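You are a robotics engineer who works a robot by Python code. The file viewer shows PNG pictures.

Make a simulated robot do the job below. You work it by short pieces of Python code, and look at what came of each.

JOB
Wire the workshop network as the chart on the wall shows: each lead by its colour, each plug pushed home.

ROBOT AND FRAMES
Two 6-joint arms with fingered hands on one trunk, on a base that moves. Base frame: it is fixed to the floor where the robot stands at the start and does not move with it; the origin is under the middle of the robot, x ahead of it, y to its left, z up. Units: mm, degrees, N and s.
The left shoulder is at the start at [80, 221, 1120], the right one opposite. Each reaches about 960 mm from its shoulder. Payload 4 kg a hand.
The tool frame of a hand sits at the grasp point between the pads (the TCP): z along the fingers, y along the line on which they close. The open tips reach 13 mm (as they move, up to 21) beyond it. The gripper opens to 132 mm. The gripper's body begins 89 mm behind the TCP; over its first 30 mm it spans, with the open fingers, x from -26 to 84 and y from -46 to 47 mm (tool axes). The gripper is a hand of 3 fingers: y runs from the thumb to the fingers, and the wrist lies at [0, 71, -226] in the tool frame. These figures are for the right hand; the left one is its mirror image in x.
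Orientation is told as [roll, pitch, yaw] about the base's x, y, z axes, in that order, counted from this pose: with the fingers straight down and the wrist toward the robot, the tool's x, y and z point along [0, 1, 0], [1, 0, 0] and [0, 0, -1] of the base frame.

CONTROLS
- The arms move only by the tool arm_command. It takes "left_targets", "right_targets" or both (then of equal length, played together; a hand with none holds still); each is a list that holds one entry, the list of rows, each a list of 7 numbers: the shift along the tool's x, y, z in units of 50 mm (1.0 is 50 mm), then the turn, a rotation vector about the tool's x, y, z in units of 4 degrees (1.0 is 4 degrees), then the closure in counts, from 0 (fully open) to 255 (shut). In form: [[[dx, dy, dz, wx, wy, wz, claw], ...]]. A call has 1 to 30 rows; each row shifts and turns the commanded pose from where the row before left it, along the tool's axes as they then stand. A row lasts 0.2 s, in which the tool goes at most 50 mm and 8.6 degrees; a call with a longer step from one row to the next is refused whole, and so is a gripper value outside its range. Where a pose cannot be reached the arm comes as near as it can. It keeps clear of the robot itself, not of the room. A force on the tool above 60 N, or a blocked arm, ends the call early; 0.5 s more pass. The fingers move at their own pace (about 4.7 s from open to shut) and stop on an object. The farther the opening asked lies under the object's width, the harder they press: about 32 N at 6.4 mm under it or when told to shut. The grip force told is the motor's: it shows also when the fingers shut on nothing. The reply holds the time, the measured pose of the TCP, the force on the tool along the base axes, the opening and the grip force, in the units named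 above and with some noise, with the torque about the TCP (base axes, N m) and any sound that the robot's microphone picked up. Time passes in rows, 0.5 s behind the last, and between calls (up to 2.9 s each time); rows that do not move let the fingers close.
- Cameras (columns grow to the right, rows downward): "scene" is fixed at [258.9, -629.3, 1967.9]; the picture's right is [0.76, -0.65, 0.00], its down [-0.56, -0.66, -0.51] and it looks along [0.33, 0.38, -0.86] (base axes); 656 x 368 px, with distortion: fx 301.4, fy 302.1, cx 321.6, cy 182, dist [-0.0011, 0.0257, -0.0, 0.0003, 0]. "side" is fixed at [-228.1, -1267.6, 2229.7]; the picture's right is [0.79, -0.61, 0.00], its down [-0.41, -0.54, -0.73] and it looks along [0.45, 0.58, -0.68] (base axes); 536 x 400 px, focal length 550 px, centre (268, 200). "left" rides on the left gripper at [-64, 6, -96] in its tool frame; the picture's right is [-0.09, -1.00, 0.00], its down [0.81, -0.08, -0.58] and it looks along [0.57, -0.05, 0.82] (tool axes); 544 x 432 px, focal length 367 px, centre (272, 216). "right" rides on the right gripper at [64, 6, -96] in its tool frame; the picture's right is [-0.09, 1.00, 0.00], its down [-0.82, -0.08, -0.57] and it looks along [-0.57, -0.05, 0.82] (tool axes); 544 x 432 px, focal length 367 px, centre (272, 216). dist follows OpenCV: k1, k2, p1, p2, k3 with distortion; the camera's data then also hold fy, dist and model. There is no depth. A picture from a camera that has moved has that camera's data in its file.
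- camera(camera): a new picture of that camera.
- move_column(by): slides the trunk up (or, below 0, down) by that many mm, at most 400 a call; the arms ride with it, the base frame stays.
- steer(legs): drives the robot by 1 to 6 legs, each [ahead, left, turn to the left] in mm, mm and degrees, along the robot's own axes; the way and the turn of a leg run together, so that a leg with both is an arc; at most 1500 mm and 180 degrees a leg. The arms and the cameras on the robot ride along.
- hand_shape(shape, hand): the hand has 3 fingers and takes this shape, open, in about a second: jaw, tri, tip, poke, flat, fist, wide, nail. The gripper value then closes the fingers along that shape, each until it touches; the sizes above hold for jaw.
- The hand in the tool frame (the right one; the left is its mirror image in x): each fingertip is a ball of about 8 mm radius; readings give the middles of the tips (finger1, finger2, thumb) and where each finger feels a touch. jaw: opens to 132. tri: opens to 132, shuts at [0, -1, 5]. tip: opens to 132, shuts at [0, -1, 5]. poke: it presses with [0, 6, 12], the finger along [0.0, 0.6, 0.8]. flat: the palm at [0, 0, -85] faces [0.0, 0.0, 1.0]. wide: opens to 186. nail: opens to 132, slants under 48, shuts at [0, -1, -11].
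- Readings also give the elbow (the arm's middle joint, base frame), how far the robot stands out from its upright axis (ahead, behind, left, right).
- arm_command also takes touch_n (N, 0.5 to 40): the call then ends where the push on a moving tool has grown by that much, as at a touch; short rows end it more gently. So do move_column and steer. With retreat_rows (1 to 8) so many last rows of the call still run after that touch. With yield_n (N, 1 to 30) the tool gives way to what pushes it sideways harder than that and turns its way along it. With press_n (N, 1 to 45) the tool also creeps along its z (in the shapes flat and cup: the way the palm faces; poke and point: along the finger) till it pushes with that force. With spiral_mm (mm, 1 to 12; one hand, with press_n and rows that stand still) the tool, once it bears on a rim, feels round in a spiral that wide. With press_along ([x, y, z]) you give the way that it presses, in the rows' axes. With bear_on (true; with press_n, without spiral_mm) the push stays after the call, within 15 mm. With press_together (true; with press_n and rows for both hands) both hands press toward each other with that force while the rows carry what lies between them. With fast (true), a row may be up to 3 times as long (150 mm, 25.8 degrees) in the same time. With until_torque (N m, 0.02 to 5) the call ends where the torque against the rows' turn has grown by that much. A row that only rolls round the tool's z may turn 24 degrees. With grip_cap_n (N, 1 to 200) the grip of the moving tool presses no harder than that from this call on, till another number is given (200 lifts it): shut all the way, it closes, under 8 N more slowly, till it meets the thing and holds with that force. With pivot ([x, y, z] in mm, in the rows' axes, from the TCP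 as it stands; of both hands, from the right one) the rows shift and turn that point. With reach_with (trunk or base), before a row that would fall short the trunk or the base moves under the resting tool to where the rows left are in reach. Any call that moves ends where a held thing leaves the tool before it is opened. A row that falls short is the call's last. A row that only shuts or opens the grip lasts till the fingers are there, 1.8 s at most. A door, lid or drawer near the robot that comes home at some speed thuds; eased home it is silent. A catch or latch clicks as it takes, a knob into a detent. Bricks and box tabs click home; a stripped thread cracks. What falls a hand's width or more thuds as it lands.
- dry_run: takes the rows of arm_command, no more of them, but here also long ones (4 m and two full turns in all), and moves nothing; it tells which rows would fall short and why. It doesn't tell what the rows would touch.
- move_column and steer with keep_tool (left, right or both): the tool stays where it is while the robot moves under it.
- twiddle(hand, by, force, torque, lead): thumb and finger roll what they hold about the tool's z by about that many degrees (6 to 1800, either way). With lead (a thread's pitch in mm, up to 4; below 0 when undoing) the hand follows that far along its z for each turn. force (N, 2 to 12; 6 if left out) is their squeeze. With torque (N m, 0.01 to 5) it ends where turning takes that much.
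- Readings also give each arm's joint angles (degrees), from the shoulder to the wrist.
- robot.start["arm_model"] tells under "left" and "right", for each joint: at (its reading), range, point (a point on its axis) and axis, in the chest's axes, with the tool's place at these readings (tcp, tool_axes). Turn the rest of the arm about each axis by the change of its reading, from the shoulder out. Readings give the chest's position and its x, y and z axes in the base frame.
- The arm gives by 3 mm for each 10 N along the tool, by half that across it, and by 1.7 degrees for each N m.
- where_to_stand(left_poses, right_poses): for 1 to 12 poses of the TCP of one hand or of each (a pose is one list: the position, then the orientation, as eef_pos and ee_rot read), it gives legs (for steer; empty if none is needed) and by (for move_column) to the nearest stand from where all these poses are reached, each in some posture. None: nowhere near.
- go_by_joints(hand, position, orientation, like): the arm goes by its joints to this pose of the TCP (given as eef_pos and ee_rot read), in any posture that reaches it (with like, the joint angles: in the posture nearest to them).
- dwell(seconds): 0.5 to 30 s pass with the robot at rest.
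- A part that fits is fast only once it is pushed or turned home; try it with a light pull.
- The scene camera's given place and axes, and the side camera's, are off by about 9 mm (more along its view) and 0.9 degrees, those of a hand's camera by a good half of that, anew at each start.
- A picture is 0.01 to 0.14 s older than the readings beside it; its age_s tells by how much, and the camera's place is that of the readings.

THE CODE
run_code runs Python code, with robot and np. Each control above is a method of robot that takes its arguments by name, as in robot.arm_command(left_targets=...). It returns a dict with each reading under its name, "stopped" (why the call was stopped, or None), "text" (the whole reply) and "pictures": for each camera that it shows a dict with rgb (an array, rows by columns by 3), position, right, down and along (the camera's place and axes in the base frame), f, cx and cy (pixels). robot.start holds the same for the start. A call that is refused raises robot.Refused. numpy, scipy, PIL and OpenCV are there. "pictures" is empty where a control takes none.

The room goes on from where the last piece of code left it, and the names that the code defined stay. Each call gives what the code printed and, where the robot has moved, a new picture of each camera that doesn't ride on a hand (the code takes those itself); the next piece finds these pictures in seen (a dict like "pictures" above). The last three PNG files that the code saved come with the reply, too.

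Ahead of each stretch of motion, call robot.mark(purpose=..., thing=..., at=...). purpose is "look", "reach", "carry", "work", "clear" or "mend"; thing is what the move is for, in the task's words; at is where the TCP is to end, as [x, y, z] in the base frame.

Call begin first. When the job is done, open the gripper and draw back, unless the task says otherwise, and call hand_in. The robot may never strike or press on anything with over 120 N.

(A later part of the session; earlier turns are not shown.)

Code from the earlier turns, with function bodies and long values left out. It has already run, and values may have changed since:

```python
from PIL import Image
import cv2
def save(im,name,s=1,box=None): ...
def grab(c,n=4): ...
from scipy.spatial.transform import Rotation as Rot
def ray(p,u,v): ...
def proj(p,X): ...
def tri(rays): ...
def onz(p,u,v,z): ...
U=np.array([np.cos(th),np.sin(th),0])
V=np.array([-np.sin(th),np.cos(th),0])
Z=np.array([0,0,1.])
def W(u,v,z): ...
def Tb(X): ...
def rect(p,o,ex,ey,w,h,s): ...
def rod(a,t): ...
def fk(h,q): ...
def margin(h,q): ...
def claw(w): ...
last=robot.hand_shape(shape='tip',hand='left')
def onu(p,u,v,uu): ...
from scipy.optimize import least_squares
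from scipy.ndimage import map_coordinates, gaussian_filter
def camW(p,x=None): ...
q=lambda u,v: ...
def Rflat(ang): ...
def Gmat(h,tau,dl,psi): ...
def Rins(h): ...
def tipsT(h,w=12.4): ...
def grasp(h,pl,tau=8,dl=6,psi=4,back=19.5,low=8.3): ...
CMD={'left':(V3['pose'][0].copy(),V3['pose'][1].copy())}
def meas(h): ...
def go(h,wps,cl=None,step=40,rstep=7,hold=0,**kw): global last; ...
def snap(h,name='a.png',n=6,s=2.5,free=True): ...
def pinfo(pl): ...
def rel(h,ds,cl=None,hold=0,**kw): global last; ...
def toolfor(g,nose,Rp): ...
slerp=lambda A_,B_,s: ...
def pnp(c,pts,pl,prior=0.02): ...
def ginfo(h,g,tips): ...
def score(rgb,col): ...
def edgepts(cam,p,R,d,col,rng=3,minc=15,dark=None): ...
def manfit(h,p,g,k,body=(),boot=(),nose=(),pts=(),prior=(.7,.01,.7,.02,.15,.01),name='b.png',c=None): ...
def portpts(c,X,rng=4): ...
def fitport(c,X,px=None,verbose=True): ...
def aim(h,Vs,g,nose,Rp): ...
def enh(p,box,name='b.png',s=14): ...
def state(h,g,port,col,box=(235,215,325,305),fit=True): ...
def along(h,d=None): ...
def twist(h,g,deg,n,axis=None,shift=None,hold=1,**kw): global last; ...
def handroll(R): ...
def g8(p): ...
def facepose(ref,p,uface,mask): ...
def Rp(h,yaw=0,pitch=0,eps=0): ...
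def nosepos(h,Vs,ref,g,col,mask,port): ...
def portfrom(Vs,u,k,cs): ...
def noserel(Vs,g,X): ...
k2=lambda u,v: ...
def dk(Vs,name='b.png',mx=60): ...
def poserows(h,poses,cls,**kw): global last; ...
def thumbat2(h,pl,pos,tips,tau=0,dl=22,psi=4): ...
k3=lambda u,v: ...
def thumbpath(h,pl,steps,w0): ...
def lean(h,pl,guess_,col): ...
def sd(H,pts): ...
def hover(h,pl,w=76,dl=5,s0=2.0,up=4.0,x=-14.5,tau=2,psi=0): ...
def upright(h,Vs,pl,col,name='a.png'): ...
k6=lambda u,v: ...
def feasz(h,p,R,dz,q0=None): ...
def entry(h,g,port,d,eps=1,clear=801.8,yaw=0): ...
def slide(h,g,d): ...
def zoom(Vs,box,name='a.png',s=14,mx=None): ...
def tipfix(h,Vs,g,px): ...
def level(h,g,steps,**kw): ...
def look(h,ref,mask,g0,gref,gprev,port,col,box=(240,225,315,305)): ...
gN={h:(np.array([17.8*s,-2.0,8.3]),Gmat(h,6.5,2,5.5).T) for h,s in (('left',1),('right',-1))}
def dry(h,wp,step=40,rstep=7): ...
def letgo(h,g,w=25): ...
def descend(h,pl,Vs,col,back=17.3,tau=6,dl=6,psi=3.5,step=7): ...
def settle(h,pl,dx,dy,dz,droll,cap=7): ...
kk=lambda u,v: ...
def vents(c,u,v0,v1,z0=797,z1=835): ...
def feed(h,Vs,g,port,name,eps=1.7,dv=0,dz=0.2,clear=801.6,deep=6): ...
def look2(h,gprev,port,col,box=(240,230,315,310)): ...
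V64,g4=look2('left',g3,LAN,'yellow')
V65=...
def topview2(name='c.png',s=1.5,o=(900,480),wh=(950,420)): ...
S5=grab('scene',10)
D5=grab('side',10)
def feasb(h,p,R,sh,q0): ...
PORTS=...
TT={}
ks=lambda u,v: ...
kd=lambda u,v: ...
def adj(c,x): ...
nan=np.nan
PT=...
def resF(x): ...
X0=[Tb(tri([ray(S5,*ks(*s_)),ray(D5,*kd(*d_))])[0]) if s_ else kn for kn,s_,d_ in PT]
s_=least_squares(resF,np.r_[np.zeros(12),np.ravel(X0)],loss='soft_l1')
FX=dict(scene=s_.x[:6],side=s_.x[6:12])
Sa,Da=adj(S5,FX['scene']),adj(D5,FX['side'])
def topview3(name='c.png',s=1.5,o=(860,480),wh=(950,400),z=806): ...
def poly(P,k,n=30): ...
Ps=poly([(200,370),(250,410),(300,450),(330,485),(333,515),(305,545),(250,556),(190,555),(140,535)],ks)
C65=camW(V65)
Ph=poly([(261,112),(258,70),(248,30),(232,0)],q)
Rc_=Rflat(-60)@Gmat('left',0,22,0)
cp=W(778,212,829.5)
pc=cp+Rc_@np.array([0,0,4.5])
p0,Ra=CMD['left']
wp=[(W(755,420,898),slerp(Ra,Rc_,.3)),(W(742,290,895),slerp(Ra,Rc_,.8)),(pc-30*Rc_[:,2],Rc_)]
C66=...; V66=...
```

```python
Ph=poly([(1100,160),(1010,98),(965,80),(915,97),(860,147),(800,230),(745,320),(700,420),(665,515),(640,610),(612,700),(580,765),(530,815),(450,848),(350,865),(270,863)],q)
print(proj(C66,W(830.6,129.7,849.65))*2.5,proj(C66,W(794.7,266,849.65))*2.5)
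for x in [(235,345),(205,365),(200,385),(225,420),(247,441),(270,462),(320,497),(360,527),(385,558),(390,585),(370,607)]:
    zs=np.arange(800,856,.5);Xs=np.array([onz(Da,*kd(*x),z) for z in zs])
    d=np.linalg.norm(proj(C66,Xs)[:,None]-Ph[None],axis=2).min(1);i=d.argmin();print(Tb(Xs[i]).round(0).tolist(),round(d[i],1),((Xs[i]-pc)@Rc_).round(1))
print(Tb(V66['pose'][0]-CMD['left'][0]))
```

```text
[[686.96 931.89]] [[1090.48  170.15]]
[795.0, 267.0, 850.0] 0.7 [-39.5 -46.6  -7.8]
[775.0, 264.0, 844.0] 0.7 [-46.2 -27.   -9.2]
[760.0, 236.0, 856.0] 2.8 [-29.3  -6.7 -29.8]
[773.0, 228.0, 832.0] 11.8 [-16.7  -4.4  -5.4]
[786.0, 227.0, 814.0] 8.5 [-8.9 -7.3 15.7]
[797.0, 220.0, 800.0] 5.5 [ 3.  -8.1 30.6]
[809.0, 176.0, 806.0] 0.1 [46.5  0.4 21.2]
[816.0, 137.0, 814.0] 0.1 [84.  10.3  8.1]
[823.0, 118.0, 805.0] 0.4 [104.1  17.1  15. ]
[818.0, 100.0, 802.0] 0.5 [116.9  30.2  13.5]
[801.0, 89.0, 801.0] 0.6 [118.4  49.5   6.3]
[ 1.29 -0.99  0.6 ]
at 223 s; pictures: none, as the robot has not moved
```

```python
def cordw(c,P,i,col):
    t=P[i+5]-P[i-5];n=np.array([t[1],-t[0]])/np.linalg.norm(t);rr=np.arange(-14,14,.1)
    v=np.stack([map_coordinates(c['rgb'][...,k],[P[i,1]+rr*n[1]-.5,P[i,0]+rr*n[0]-.5],order=1) for k in range(3)],1);m=score(v,col)>0
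    return m.sum()*.1,P[i]+rr[m].mean()*n
for i in range(15,330,30):
    w_,px=cordw(C66,Ph,i,'yellow');o,d=ray(C66,*px);d=d/(d@C66['along'])
    if i==15: k_=w_*((W(785,266,848)-o)@C66['along']);print('dia',k_/367)
    X=o+d*k_/w_;print(round(w_,1),Tb(X).round(0),((X-pc)@Rc_).round(1))
D6=grab('side',10);save((np.hstack([D5['rgb'][130:230,255:330],D6['rgb'][130:230,255:330]])*1.5).clip(0,255),'a.png',8)
```

```text
dia 2.521169147605611
8.9 [786. 265. 850.] [-41.4 -38.6 -10.6]
6.0 [815. 275. 800.] [-36.5 -48.   46.3]
4.9 [831. 283. 764.] [-34.8 -51.1  86.9]
5.4 [812. 269. 778.] [-32.  -34.8  64.8]
11.9 [753. 245. 867.] [-41.   -9.3 -40.7]
15.3 [742. 237. 884.] [-39.9  -3.1 -62. ]
14.2 [744. 230. 882.] [-32.5  -0.8 -61.2]
12.8 [748. 221. 880.] [-23.    1.2 -58.9]
12.0 [751. 212. 879.] [-13.8   3.  -59.2]
11.2 [755. 203. 879.] [ -3.5   4.4 -59.4]
12.6 [750. 201. 888.] [ -4.3   6.3 -69.9]
at 223 s; pictures: a.png
```

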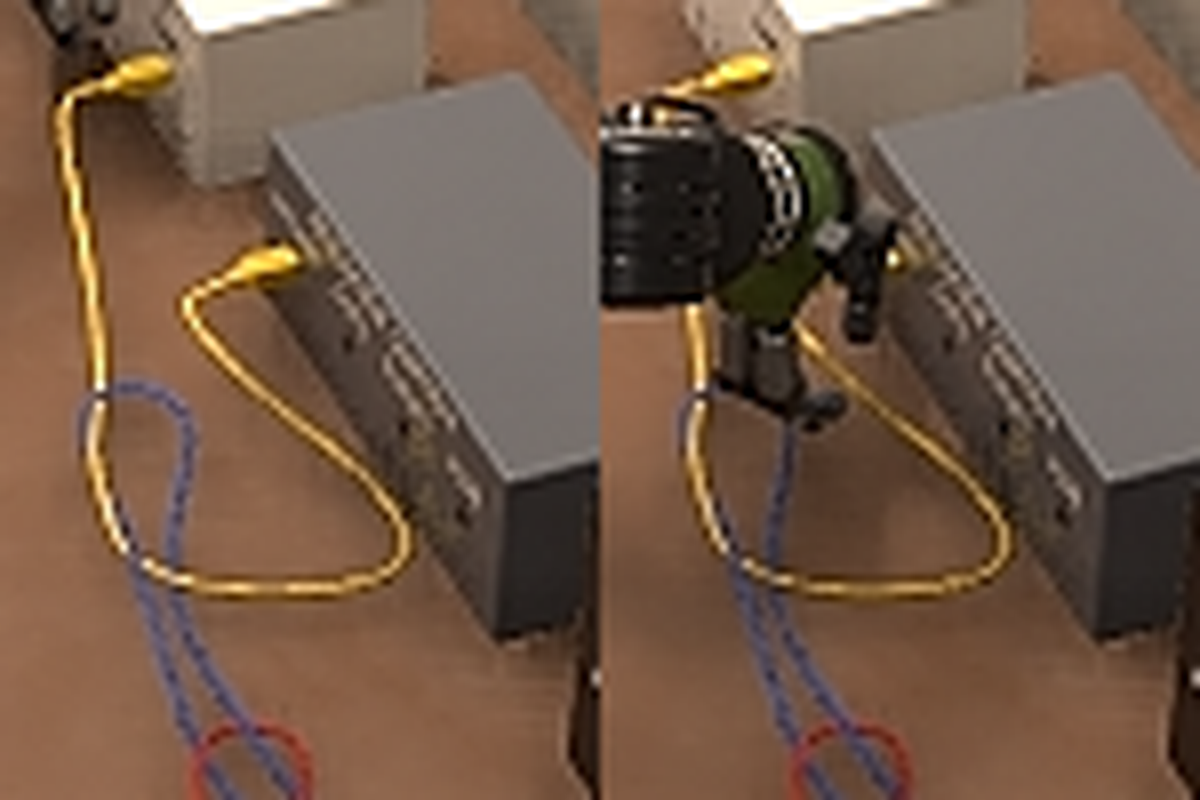

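```python
Da6=adj(D6,FX['side']);pts=[]
for x in [(810,345),(850,378),(900,418),(950,462),(990,505)]:
    zs=np.arange(800,856,.5);Xs=np.array([onz(Da6,255+(x[0]-600)/8,130+x[1]/8,z) for z in zs])
    d=np.linalg.norm(proj(C66,Xs)[:,None]-Ph[None],axis=2).min(1);i=d.argmin();print(Tb(Xs[i]).round(0).tolist(),round(d[i],1),((Xs[i]-pc)@Rc_).round(1))
for i in range(165,300,30):
    w_,px=cordw(C66,Ph,i,'yellow');o,d=ray(C66,*px);d=d/(d@C66['along']);X=o+d*367*4.5/w_;print(round(w_,1),Tb(X).round(0),((X-pc)@Rc_).round(1))
```

```text
[769.0, 229.0, 842.0] 4.1 [-19.3  -5.7 -15.7]
[779.0, 202.0, 840.0] 0.3 [  9.3   0.  -15.3]
[794.0, 175.0, 830.0] 0.3 [39.9  3.4 -7. ]
[808.0, 146.0, 822.0] 0.1 [72.   8.9  0.5]
[820.0, 124.0, 808.0] 0.3 [97.1 14.7 12.2]
15.3 [769. 236. 843.] [-24.9  -9.2 -15.1]
14.2 [773. 223. 840.] [-11.7  -5.1 -13.6]
12.8 [780. 207. 835.] [ 5.2 -1.6 -9.5]
12.0 [786. 192. 834.] [ 21.6   1.6 -10.1]
11.2 [793. 174. 833.] [ 40.    4.2 -10.5]
at 223 s; pictures: none, as the robot has not moved
```

```python
pc2=pc+Rc_@np.array([6,0,-3.])-W(1,-1,0)
go('left',[(pc2,Rc_)],step=9)
rel('left',[],cl=claw(1.5),hold=2,grip_cap_n=8)
pe=W(688,283,840);Re=Rflat(-62)@Gmat('left',0,8,0)
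robot.mark(purpose='carry',thing='yellow lead: draw its slack away from switch DATA',at=[float(x) for x in pe])
wp=[(W(735,212,836),slerp(Rc_,Re,.4)),(W(700,240,840),slerp(Rc_,Re,.75)),(pe,Re)]
if dry('left',wp,14):
    go('left',wp,step=14);print(last.get('left_touch'));V67=snap('left','a.png');topview3()
```

```text
t 224.3 stop None | uvz [783.51 205.96 829.7 ] ang -59.4 tilt -0.1 roll -22.3 F [ 1.32 -0.24  0.5 ] w 23.8 g 0.1
   meas-cmd [ 3.21 -2.01  1.4 ] [ 0.23 -0.2   0.63]
t 226.0 stop None | uvz [783.51 205.96 829.7 ] ang -59.5 tilt -0.1 roll -22.3 F [-0.43  1.13 -0.5 ] w 0.2 g 8.4
   meas-cmd [ 3.2  -2.04  1.41]
11 every row is in reach
t 228.8 stop None | uvz [692.07 277.92 839.8 ] ang -61.2 tilt 0.1 roll -8.3 F [ 0.59 -0.25  0.  ] w 0.2 g 7.6
   meas-cmd [ 4.71 -4.45  0.14] [-0.03 -0.33  0.88]
None
at 229 s; pictures: scene, side, a.png, c.png
```

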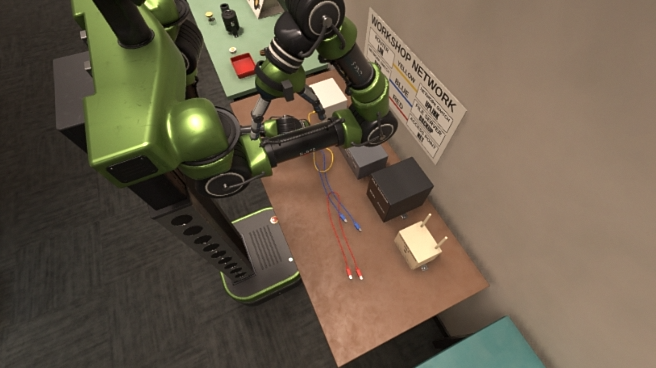

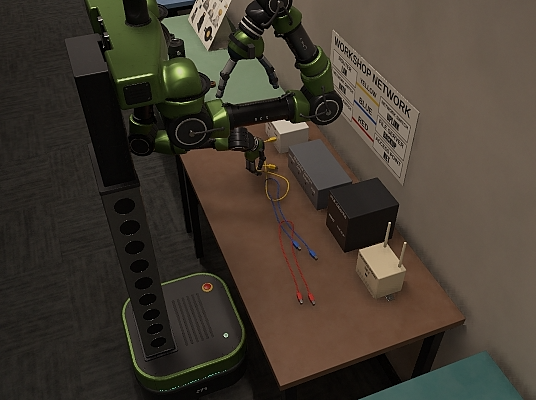

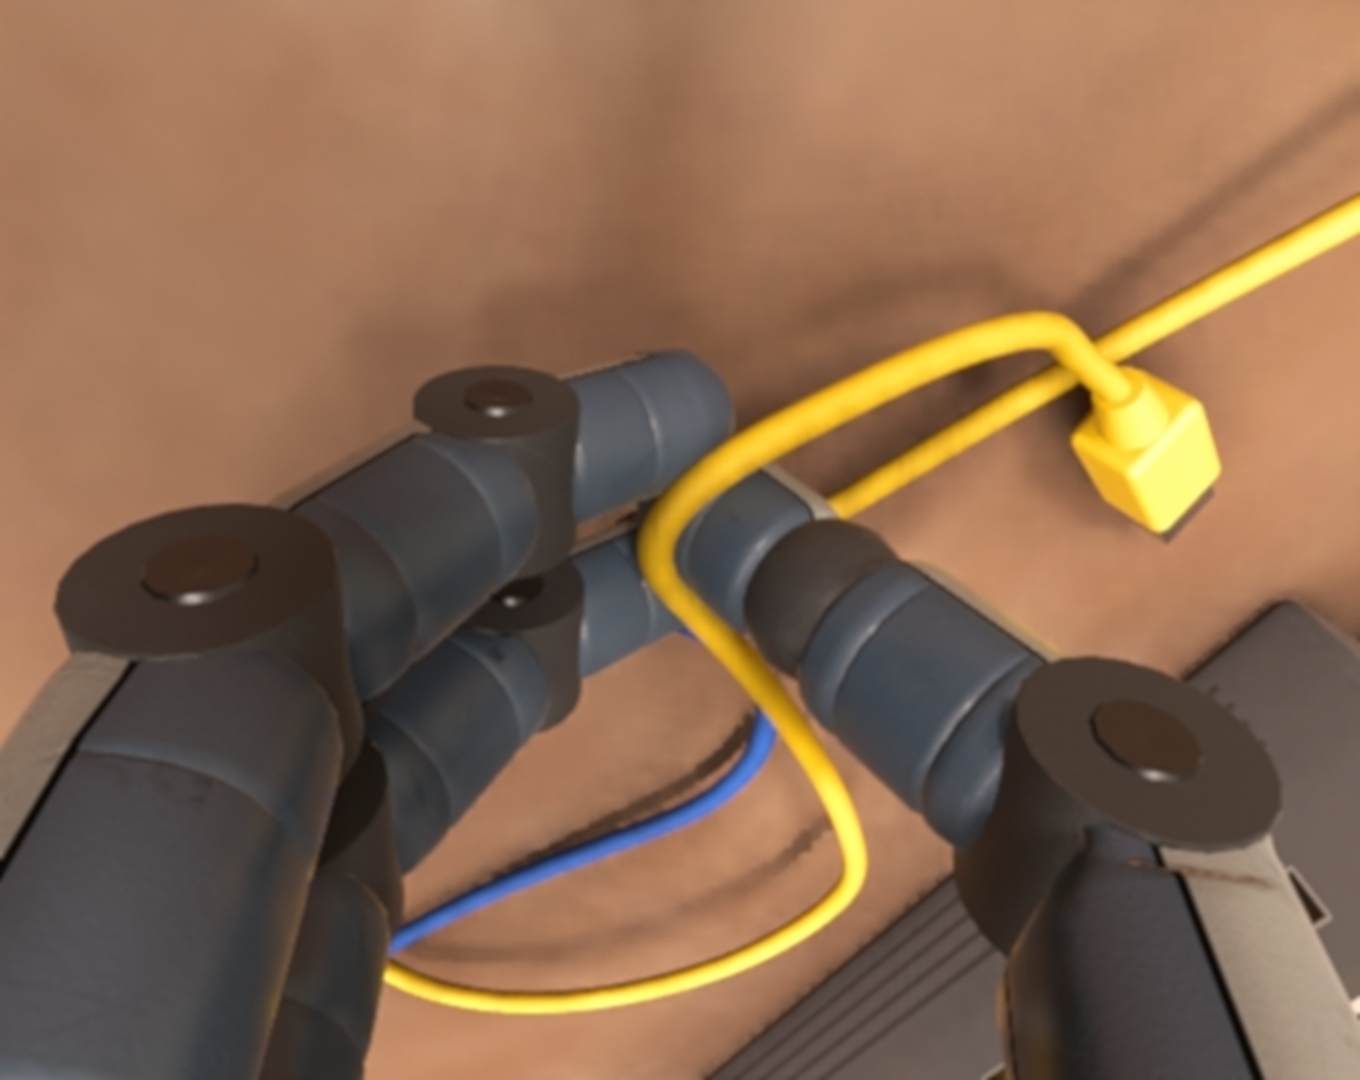

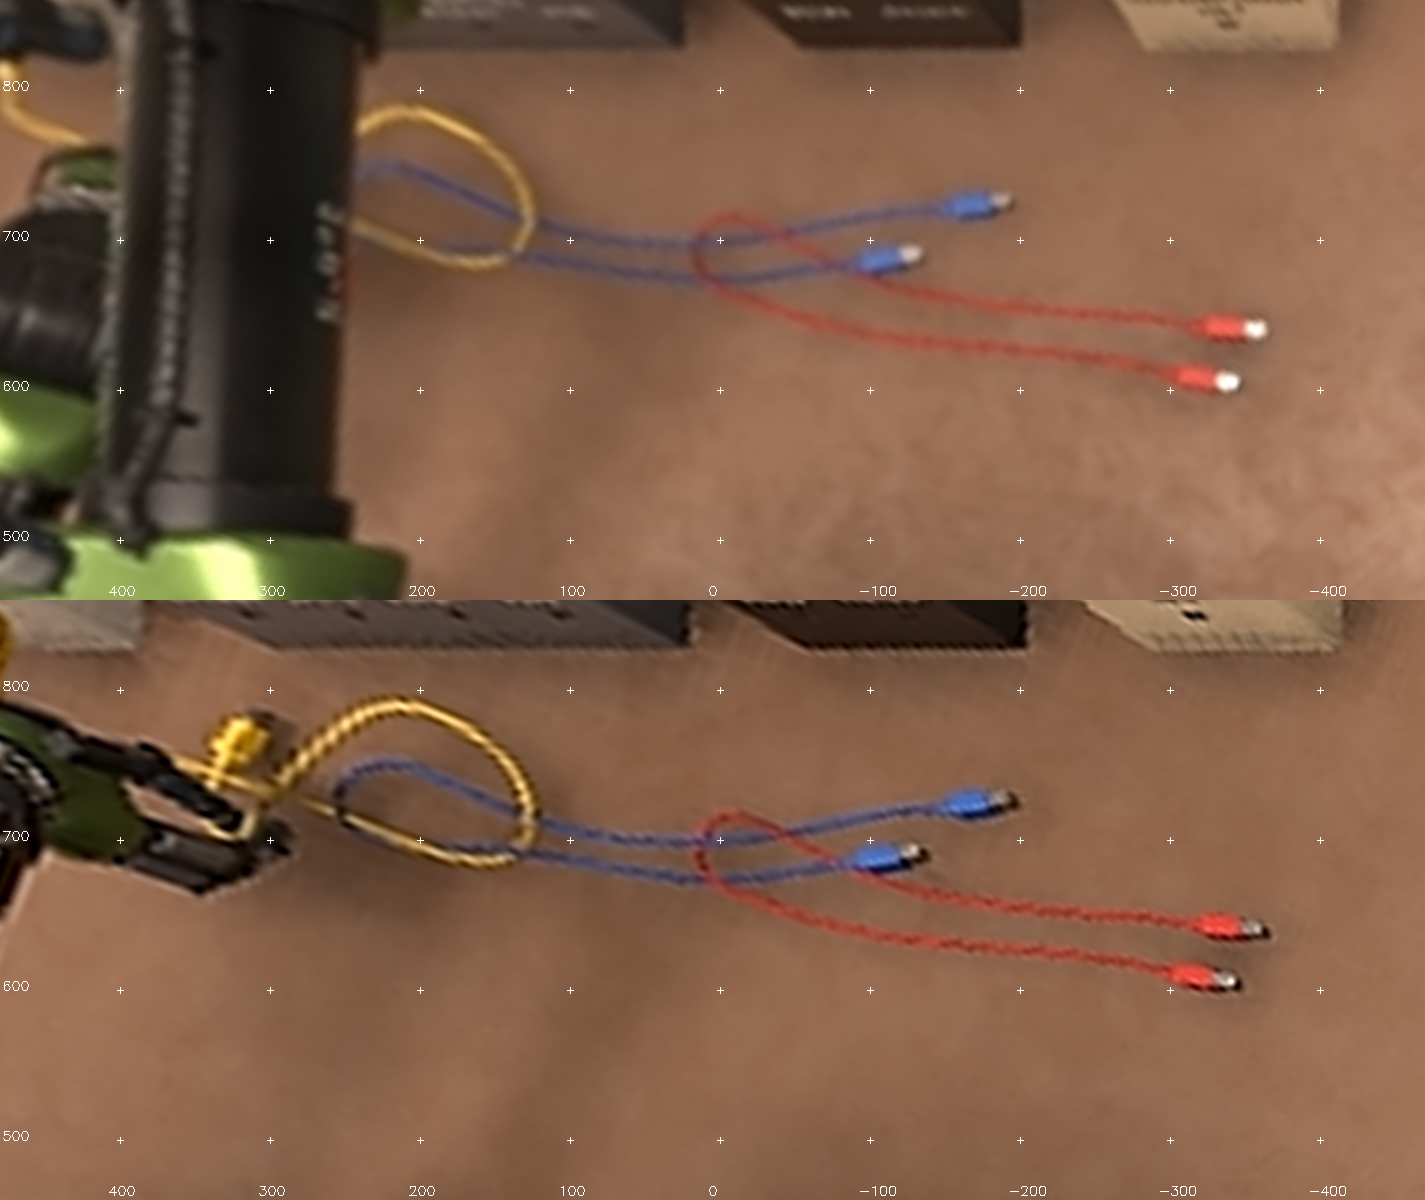

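```python
print(last['text'])
save(V67['rgb'],'a.png',8,(400,115,520,235))
D7=grab('side',10);save((D7['rgb'][120:220,235:325]*1.5).clip(0,255),'b.png',11)
```

```text
time: 228.8
left_eef_pos: [742.0, 75.1, 839.8]
left_ee_rot: [0.1, 8.3, -167.3]
left_contact_force: [0.5, -0.4, 0.0]
left_wrist_torque: [0.01, 0.01, -0.02]
left_width: 0.2
left_gripper_force: 7.6
left_shape: tip
left_fingertips: [[-12.0, 3.4, 5.0], [12.0, 2.2, 6.3], [0.1, -2.8, 5.2]]
left_joint angles: [-24.8, -17.7, 0.0, 115.8, -39.8, -69.6, -121.9]
left_elbow: [377.7, 280.1, 1043.5]
right_eef_pos: [476.0, -255.0, 1475.5]
right_ee_rot: [0.0, 0.2, -15.8]
right_contact_force: [-0.5, 0.4, -0.3]
right_wrist_torque: [0.0, 0.01, -0.01]
right_width: 131.9
right_gripper_force: 0.1
right_shape: jaw
right_fingertips: [[12.2, 74.7, 4.8], [-12.3, 74.2, 4.4], [0.3, -74.3, 4.3]]
right_joint angles: [2.9, 80.4, 0.0, 129.9, 2.0, 109.7, -1.5]
right_elbow: [675.4, -317.2, 1387.9]
left joints allow a turn about the tool's z of: [30.0, -70.0]
trunk travel left (down, up): [-665.0, 175.0]
robot x, y, heading: [300.4, 41.0, -15.5]
stands out: [530.0, 290.0, 320.0, 296.0]
chest position: [303.7, 36.0, 1412.7]
chest axes: [[0.9622, -0.2725, -0.0021], [0.2725, 0.9622, 0.0002], [0.002, -0.0007, 1.0]]
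heard: pop
at 229 s; pictures: a.png, b.png
```

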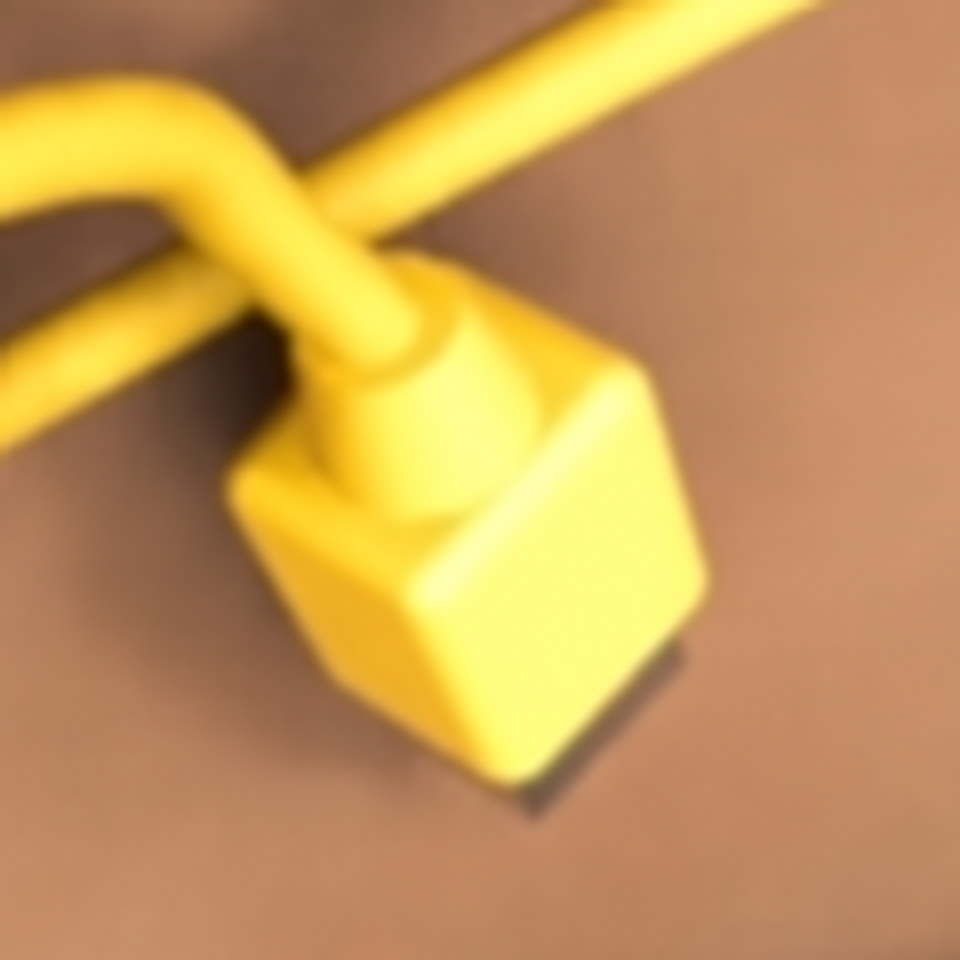

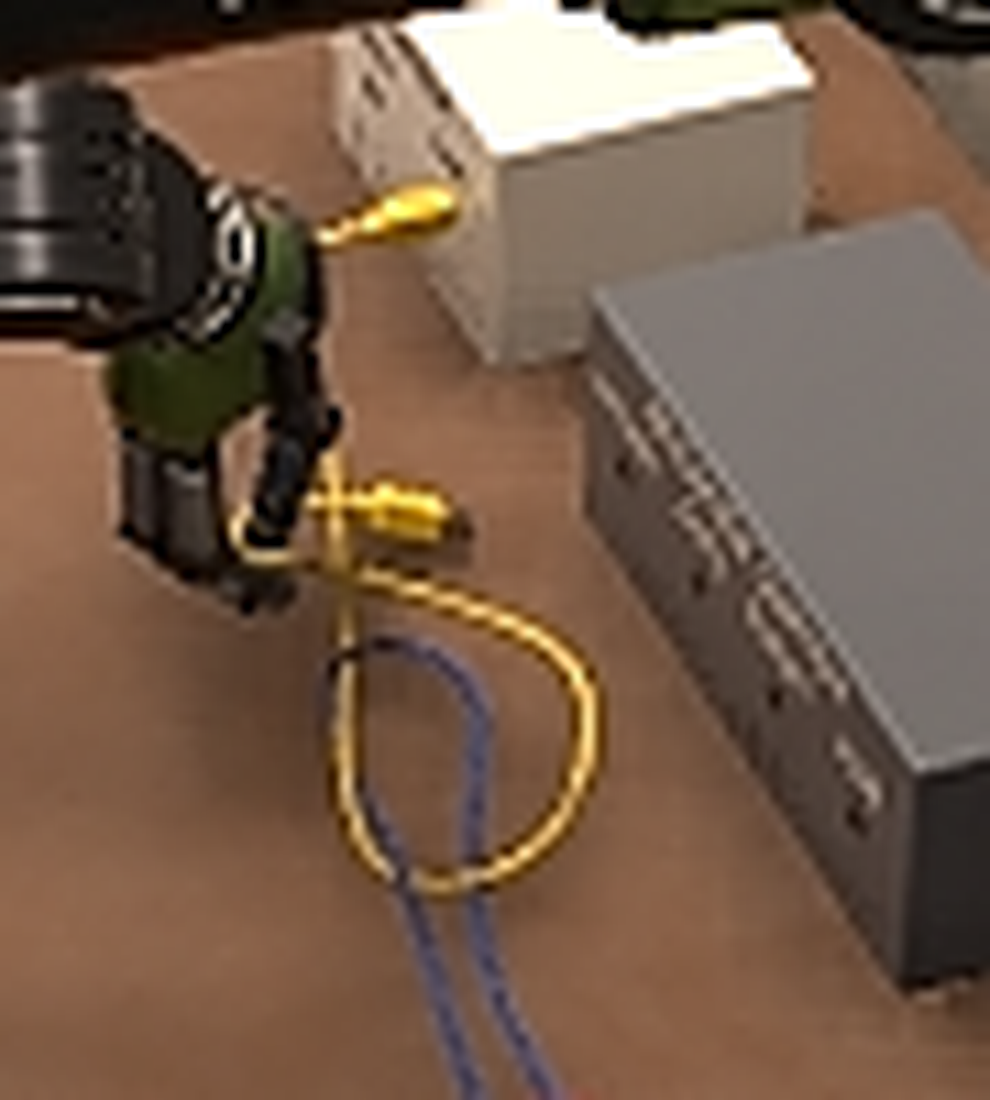

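```python
C67=camW(V67);k8=lambda u,v:(400+u/8,115+v/8)
A20=pnp(C67,[((-25.3,5.6,7),k8(420,595)),((-25.3,5.6,-7),k8(632,372)),((-25.3,-5.6,7),k8(235,488)),((-.6,5.6,7),k8(510,778)),((-.6,5.6,-7),k8(703,585)),((-.6,-5.6,7),k8(338,678)),((-25.3,-5.6,-7),k8(425,260),.5),((-35.9,0,0),k8(390,320))],(W(775,297,815),rod(V,np.radians(20))@Rins('left')));pinfo(A20)
PORTS['BACKUP'][1]=-159;PORTS['NET'][1]=-346
TT={}
for k,X in PORTS.items():
    TT[k]=[entry('left',gN['left'],X,-8,eps=1.5)[1:],toolfor(gN['left'],X+[22,0,0],Rp('left',0,0,6))]
for k,pl in dict(P1=(W(725,-180,808.4),Rflat(-82)),P2=(W(690,-118,808.4),Rflat(-80)),R1=(W(641,-348,808.4),Rflat(-93)),R2=(W(606,-330,808.4),Rflat(-97)),A=(W(690,330,808.4),Rflat(0)),UP=(W(838,266,849),Rflat(0))).items():
    gp,gR,_=grasp('left',pl,5,0,4,17,9);TT[k]=[(gp,gR),(gp+30*Z,gR)]
for du,dv in ((0,-200),(0,-260),(0,-320),(0,-400),(-50,-260)):
    print('base',du,dv)
    for dz in (60,30,0,-40):
        o=[]
        for k,L in TT.items():
            r=[feasb('left',p,R,(du,dv,dz),[10,20,0,50,45,-80,-118] if k in PORTS else [-30,0,0,90,-40,-70,-120]) for p,R in L]
            o.append('%s %s'%(k,'%3.0f'%min(margin('left',x[0]) for x in r) if max(x[1] for x in r)<2e-3 else '  -'))
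            if (du,dv,dz)==(0,-260,0): print('      ',k,r[0][0].round(0))
        print('  ',dz,' | '.join(o))
```

```text
pnp res [ 0.4  0.2  0.3 -0.4  0.  -0.6  0.1  0.7 -0.6  0.   0.2 -0.4  0.5  0.3 -0.7  0.4]
plug front [778.67 311.5  805.52] ang -16.0 pitch -18.9 roll 105.0
base 0 -200
   60 DATA   - | POE  33 | BACKUP  48 | NET   - | P1  49 | P2  48 | R1  43 | R2  41 | A  44 | UP  31
   30 DATA  25 | POE  27 | BACKUP  47 | NET  32 | P1  47 | P2  44 | R1  43 | R2  41 | A  40 | UP  27
   0 DATA  18 | POE  23 | BACKUP  43 | NET  46 | P1  44 | P2  39 | R1  43 | R2  41 | A  35 | UP  23
   -40 DATA  11 | POE  18 | BACKUP  38 | NET  57 | P1  38 | P2  33 | R1  38 | R2  37 | A  29 | UP  18
base 0 -260
   60 DATA   - | POE  31 | BACKUP  45 | NET  31 | P1  42 | P2  39 | R1  46 | R2  44 | A  49 | UP  36
   30 DATA   - | POE  25 | BACKUP  41 | NET  45 | P1  40 | P2  37 | R1  46 | R2  44 | A  44 | UP  32
       DATA [  40.   37.    0.   25.   36.  -93. -131.]
       POE [  26.   16.    0.   59.   42.  -95. -113.]
       BACKUP [ -2.   7.   0.  71.  47. -78. -91.]
       NET [-26.  16.   0.  60.  47. -59. -76.]
       P1 [ -38.   -2.    0.   99.  -25.  -65. -132.]
       P2 [ -33.  -12.    0.  108.  -23.  -63. -135.]
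       R1 [ -61.    9.    0.   86.  -31.  -68. -120.]
       R2 [ -63.    3.    0.   93.  -30.  -69. -122.]
       A [  32.   -6.    0.  103.  -31.  -70. -121.]
       UP [  15.   11.    0.   90.  -36.  -83. -109.]
   0 DATA  22 | POE  20 | BACKUP  37 | NET  55 | P1  38 | P2  34 | R1  42 | R2  42 | A  39 | UP  28
   -40 DATA  12 | POE  14 | BACKUP  32 | NET  51 | P1  35 | P2  28 | R1  37 | R2  36 | A  33 | UP  23
base 0 -320
   60 DATA   - | POE   - | BACKUP  40 | NET  42 | P1  33 | P2  28 | R1  50 | R2  48 | A  47 | UP  41
   30 DATA   - | POE  24 | BACKUP  35 | NET  53 | P1  31 | P2  26 | R1  47 | R2  45 | A  44 | UP  37
   0 DATA   - | POE  18 | BACKUP  31 | NET  50 | P1  30 | P2  25 | R1  43 | R2  40 | A  42 | UP  33
   -40 DATA   - | POE  11 | BACKUP  26 | NET  45 | P1  27 | P2  23 | R1  37 | R2  35 | A  38 | UP  28
base 0 -400
   60 DATA   - | POE   - | BACKUP  34 | NET  48 | P1  18 | P2   8 | R1  41 | R2  39 | A  39 | UP  48
   30 DATA   - | POE   - | BACKUP  29 | NET  46 | P1  17 | P2   7 | R1  39 | R2  36 | A  37 | UP  43
   0 DATA   - | POE  18 | BACKUP  24 | NET  42 | P1  16 | P2   7 | R1  36 | R2  31 | A  35 | UP  39
   -40 DATA   - | POE  12 | BACKUP  19 | NET  37 | P1  14 | P2   6 | R1  31 | R2  25 | A  32 | UP  34
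base -50 -260
   60 DATA   - | POE   - | BACKUP  29 | NET   - | P1  38 | P2  34 | R1  50 | R2  47 | A  47 | UP  38
   30 DATA   - | POE  21 | BACKUP  44 | NET  17 | P1  36 | P2  32 | R1  48 | R2  44 | A  43 | UP  34
   0 DATA   - | POE  25 | BACKUP  39 | NET  38 | P1  34 | P2  30 | R1  45 | R2  42 | A  39 | UP  30
   -40 DATA   - | POE  18 | BACKUP  34 | NET  52 | P1  31 | P2  28 | R1  40 | R2  39 | A  33 | UP  25
at 229 s; pictures: none, as the robot has not moved
```

```python
def joints(h,q_,sh=(0,0,0)):
    c=np.array(last['chest position'])+W(*sh);Rc=np.array(last['chest axes']).T;p,R,pts,axs=fk(h,q_);return c+pts@Rc.T,axs@Rc.T
for k in PORTS:
    q_,e=feasb('left',*toolfor(gN['left'],PORTS[k]+[13,0,0],Rp('left',0,0,6)),(0,-200,0),[10,20,0,50,45,-80,-118]);P_,A_=joints('left',q_,(0,-200,0))
    print(k,q_.round(0),'wrist',Tb(P_[4]).round(0),'axis6',Tb(A_[4]),'forearm',Tb(A_[3]),'elbow',Tb(P_[2]).round(0))
P_,A_=joints('left',last['left_joint angles']);print(Tb(P_).round(0),Tb(A_))
Da7=adj(D7,FX['side']);box=(130,90,310,200);s=7
im=np.array(Image.fromarray(((D7['rgb']/255)**.55*255).astype(np.uint8)).crop(box).resize(((box[2]-box[0])*s,(box[3]-box[1])*s),Image.BICUBIC))
tp=lambda X:((proj(Da7,X)-box[:2])*s).round().astype(np.int32)
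a6=A_[4];e1=np.cross(a6,Z);e1/=np.linalg.norm(e1);e2=np.cross(a6,e1);an=np.linspace(0,2*np.pi,40)
for t,colr in ((-45,(0,255,255)),(45,(255,0,255))):
    cv2.polylines(im,[tp(P_[4]+t*a6+50*(np.outer(np.cos(an),e1)+np.outer(np.sin(an),e2)))],True,colr,1)
for X in P_: cv2.circle(im,tuple(int(v) for v in tp(X)[0]),3,(255,0,0),-1)
Image.fromarray(im).save('a.png')
save((grab('scene',8)['rgb']/255)**.6*255,'b.png',5,(200,0,440,200))
print([k for k in robot.start],[ (k,type(v)) for k,v in robot.start['pictures'].items()])
save(np.hstack([(globals()[k]['rgb'][:230,120:360]/255)**.55*255 for k in ('D2','D3')]),'c.png',3.5)
```

```text
DATA [  33.   24.    0.   48.   40.  -91. -126.] wrist [779. 416. 949.] axis6 [ 0.58 -0.54  0.61] forearm [-0.8  -0.52  0.3 ] elbow [ 516.  243. 1088.]
POE [  18.   12.    0.   66.   43.  -86. -111.] wrist [779. 280. 949.] axis6 [ 0.36 -0.65  0.67] forearm [-0.93 -0.31  0.2 ] elbow [ 469.  176. 1055.]
BACKUP [-11.  10.   0.  70.  43. -66. -89.] wrist [779.  59. 949.] axis6 [-0.01 -0.74  0.67] forearm [-0.97  0.18  0.18] elbow [ 456.  121. 1050.]
NET [-33.  23.   0.  50.  41. -48. -75.] wrist [ 779. -128.  949.] axis6 [-0.25 -0.74  0.62] forearm [-0.81  0.51  0.28] elbow [ 511.   42. 1083.]
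[[ 357.  339. 1517.]
 [ 358.  339. 1413.]
 [ 287.  372. 1044.]
 [ 390.  324. 1022.]
 [ 600.  229. 1055.]
 [ 646.  254. 1009.]] [[-0.   -0.    1.  ]
 [-0.41 -0.91 -0.  ]
 [-0.41 -0.91 -0.  ]
 [-0.9   0.41 -0.14]
 [-0.24 -0.74 -0.63]
 [-0.66 -0.36  0.66]]
['stopped', 'text', 'time', 'left_eef_pos', 'left_ee_rot', 'left_contact_force', 'left_wrist_torque', 'left_width', 'left_gripper_force', 'left_shape', 'left_fingertips', 'left_joint angles', 'left_elbow', 'right_eef_pos', 'right_ee_rot', 'right_contact_force', 'right_wrist_torque', 'right_width', 'right_gripper_force', 'right_shape', 'right_fingertips', 'right_joint angles', 'right_elbow', 'trunk travel left (down, up)', 'robot x, y, heading', 'stands out', 'chest position', 'chest axes', 'pictures', 'arm_model'] [('scene', <class 'dict'>), ('right', <class 'dict'>), ('left', <class 'dict'>), ('side', <class 'dict'>)]
at 229 s; pictures: a.png, b.png, c.png
```

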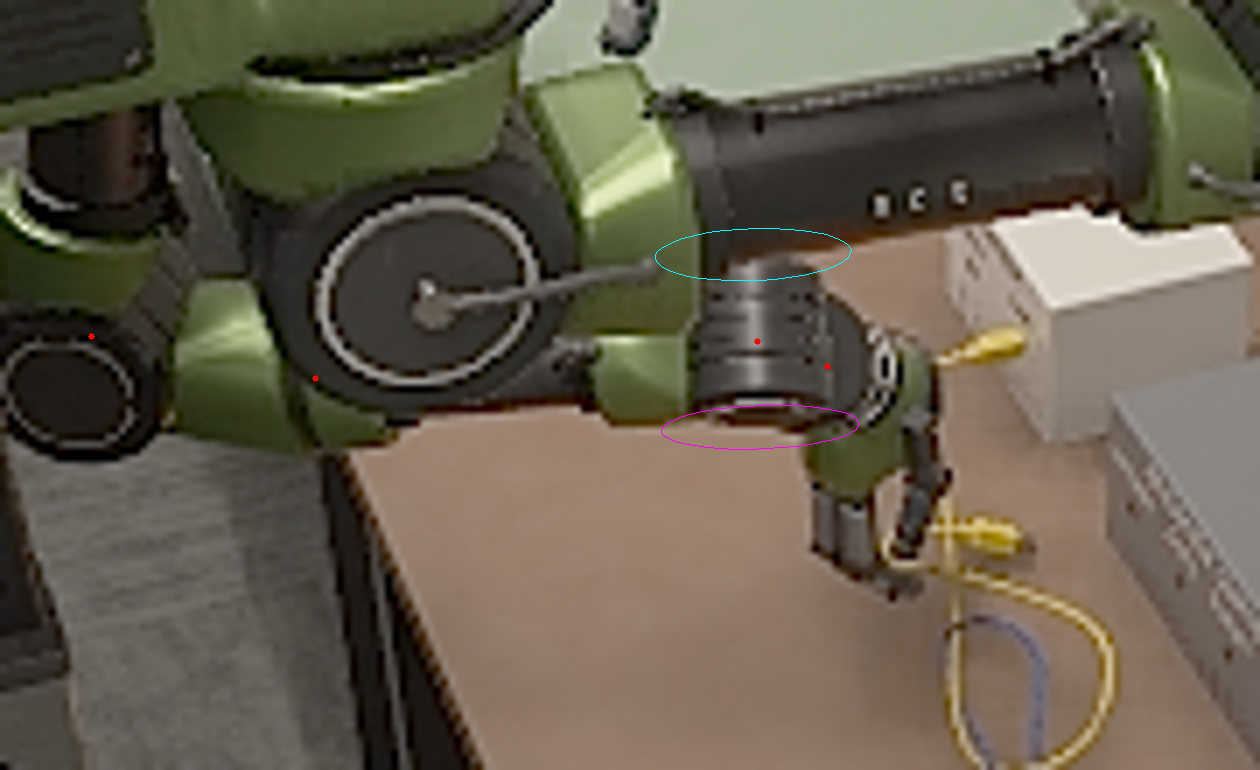

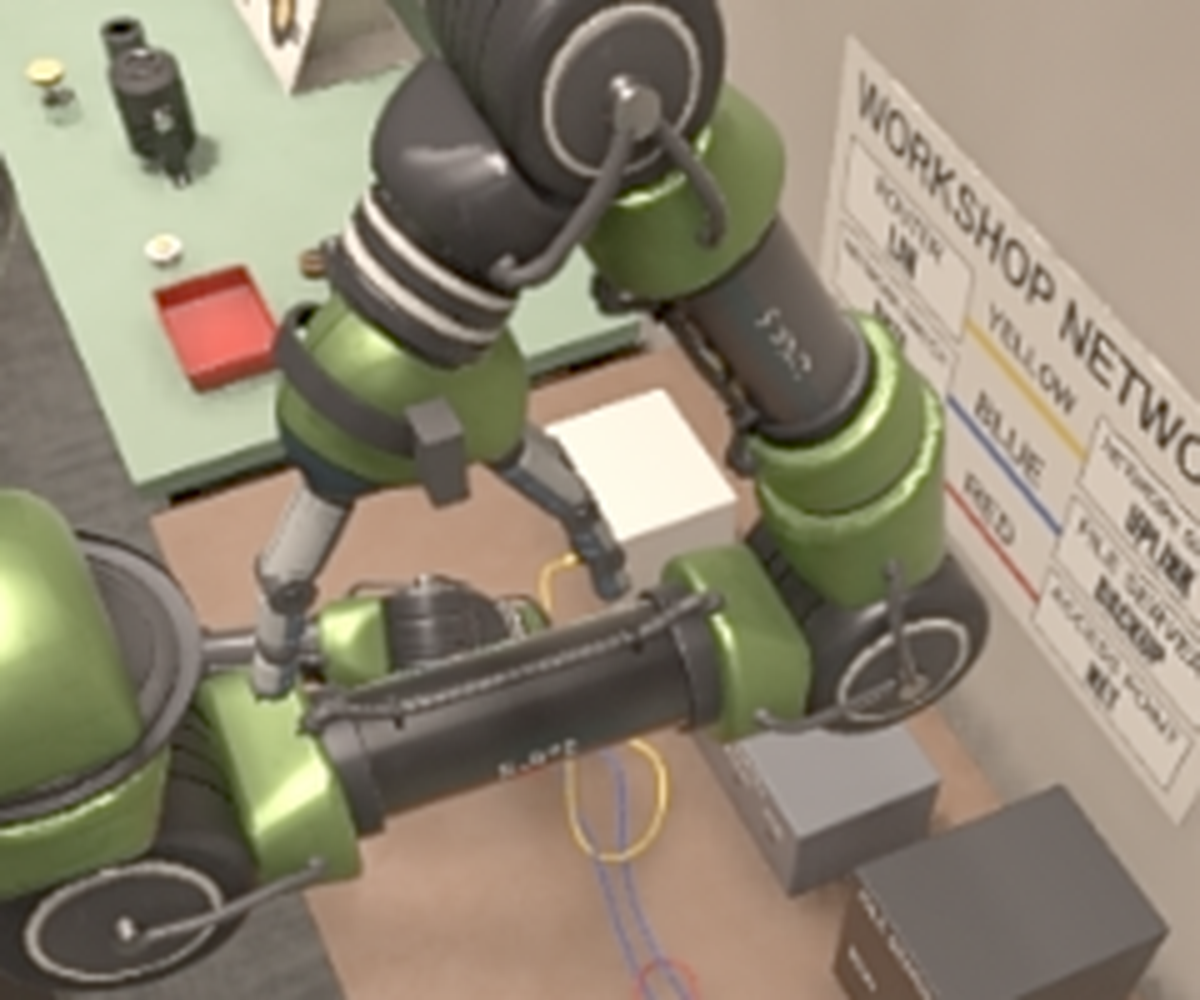

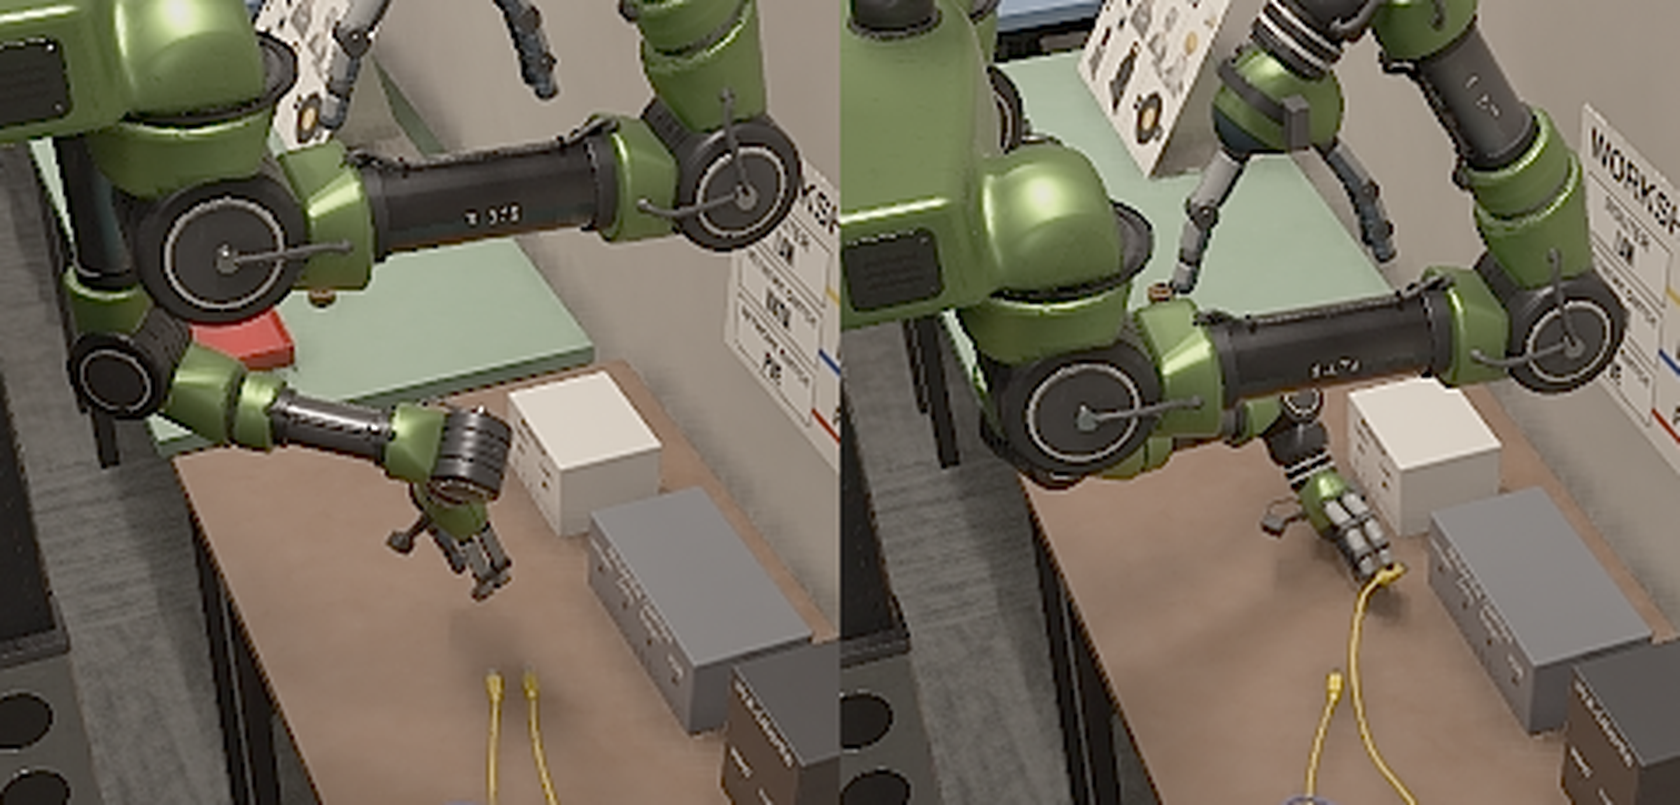

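```python
CMD['left']=meas('left');p0,Ra=CMD['left']
robot.mark(purpose='mend',thing='yellow lead: lay the freed plug aside, clear of the ports',at=[float(x) for x in W(600,315,822)])
wp=[(p0+W(-12,2,28),Ra),(W(640,298,870),Ra),(W(606,310,846),Ra)]
if dry('left',wp,16):
    go('left',wp,step=16);print(last['text'].split('\n')[-1]);V68=snap('left','a.png');topview3()
```

```text
9 every row is in reach
t 231.2 stop None | uvz [603.73 311.75 848.  ] ang -61.2 tilt 0.1 roll -8.3 F [ 0.15 -0.16  0.2 ] w 0.2 g 8.2
   meas-cmd [-1.63  1.92  1.61] [ 0.06 -0.02 -0.04]
chest axes: [[0.9622, -0.2725, -0.0017], [0.2725, 0.9622, 0.0], [0.0016, -0.0005, 1.0]]
at 231 s; pictures: scene, side, a.png, c.png
```

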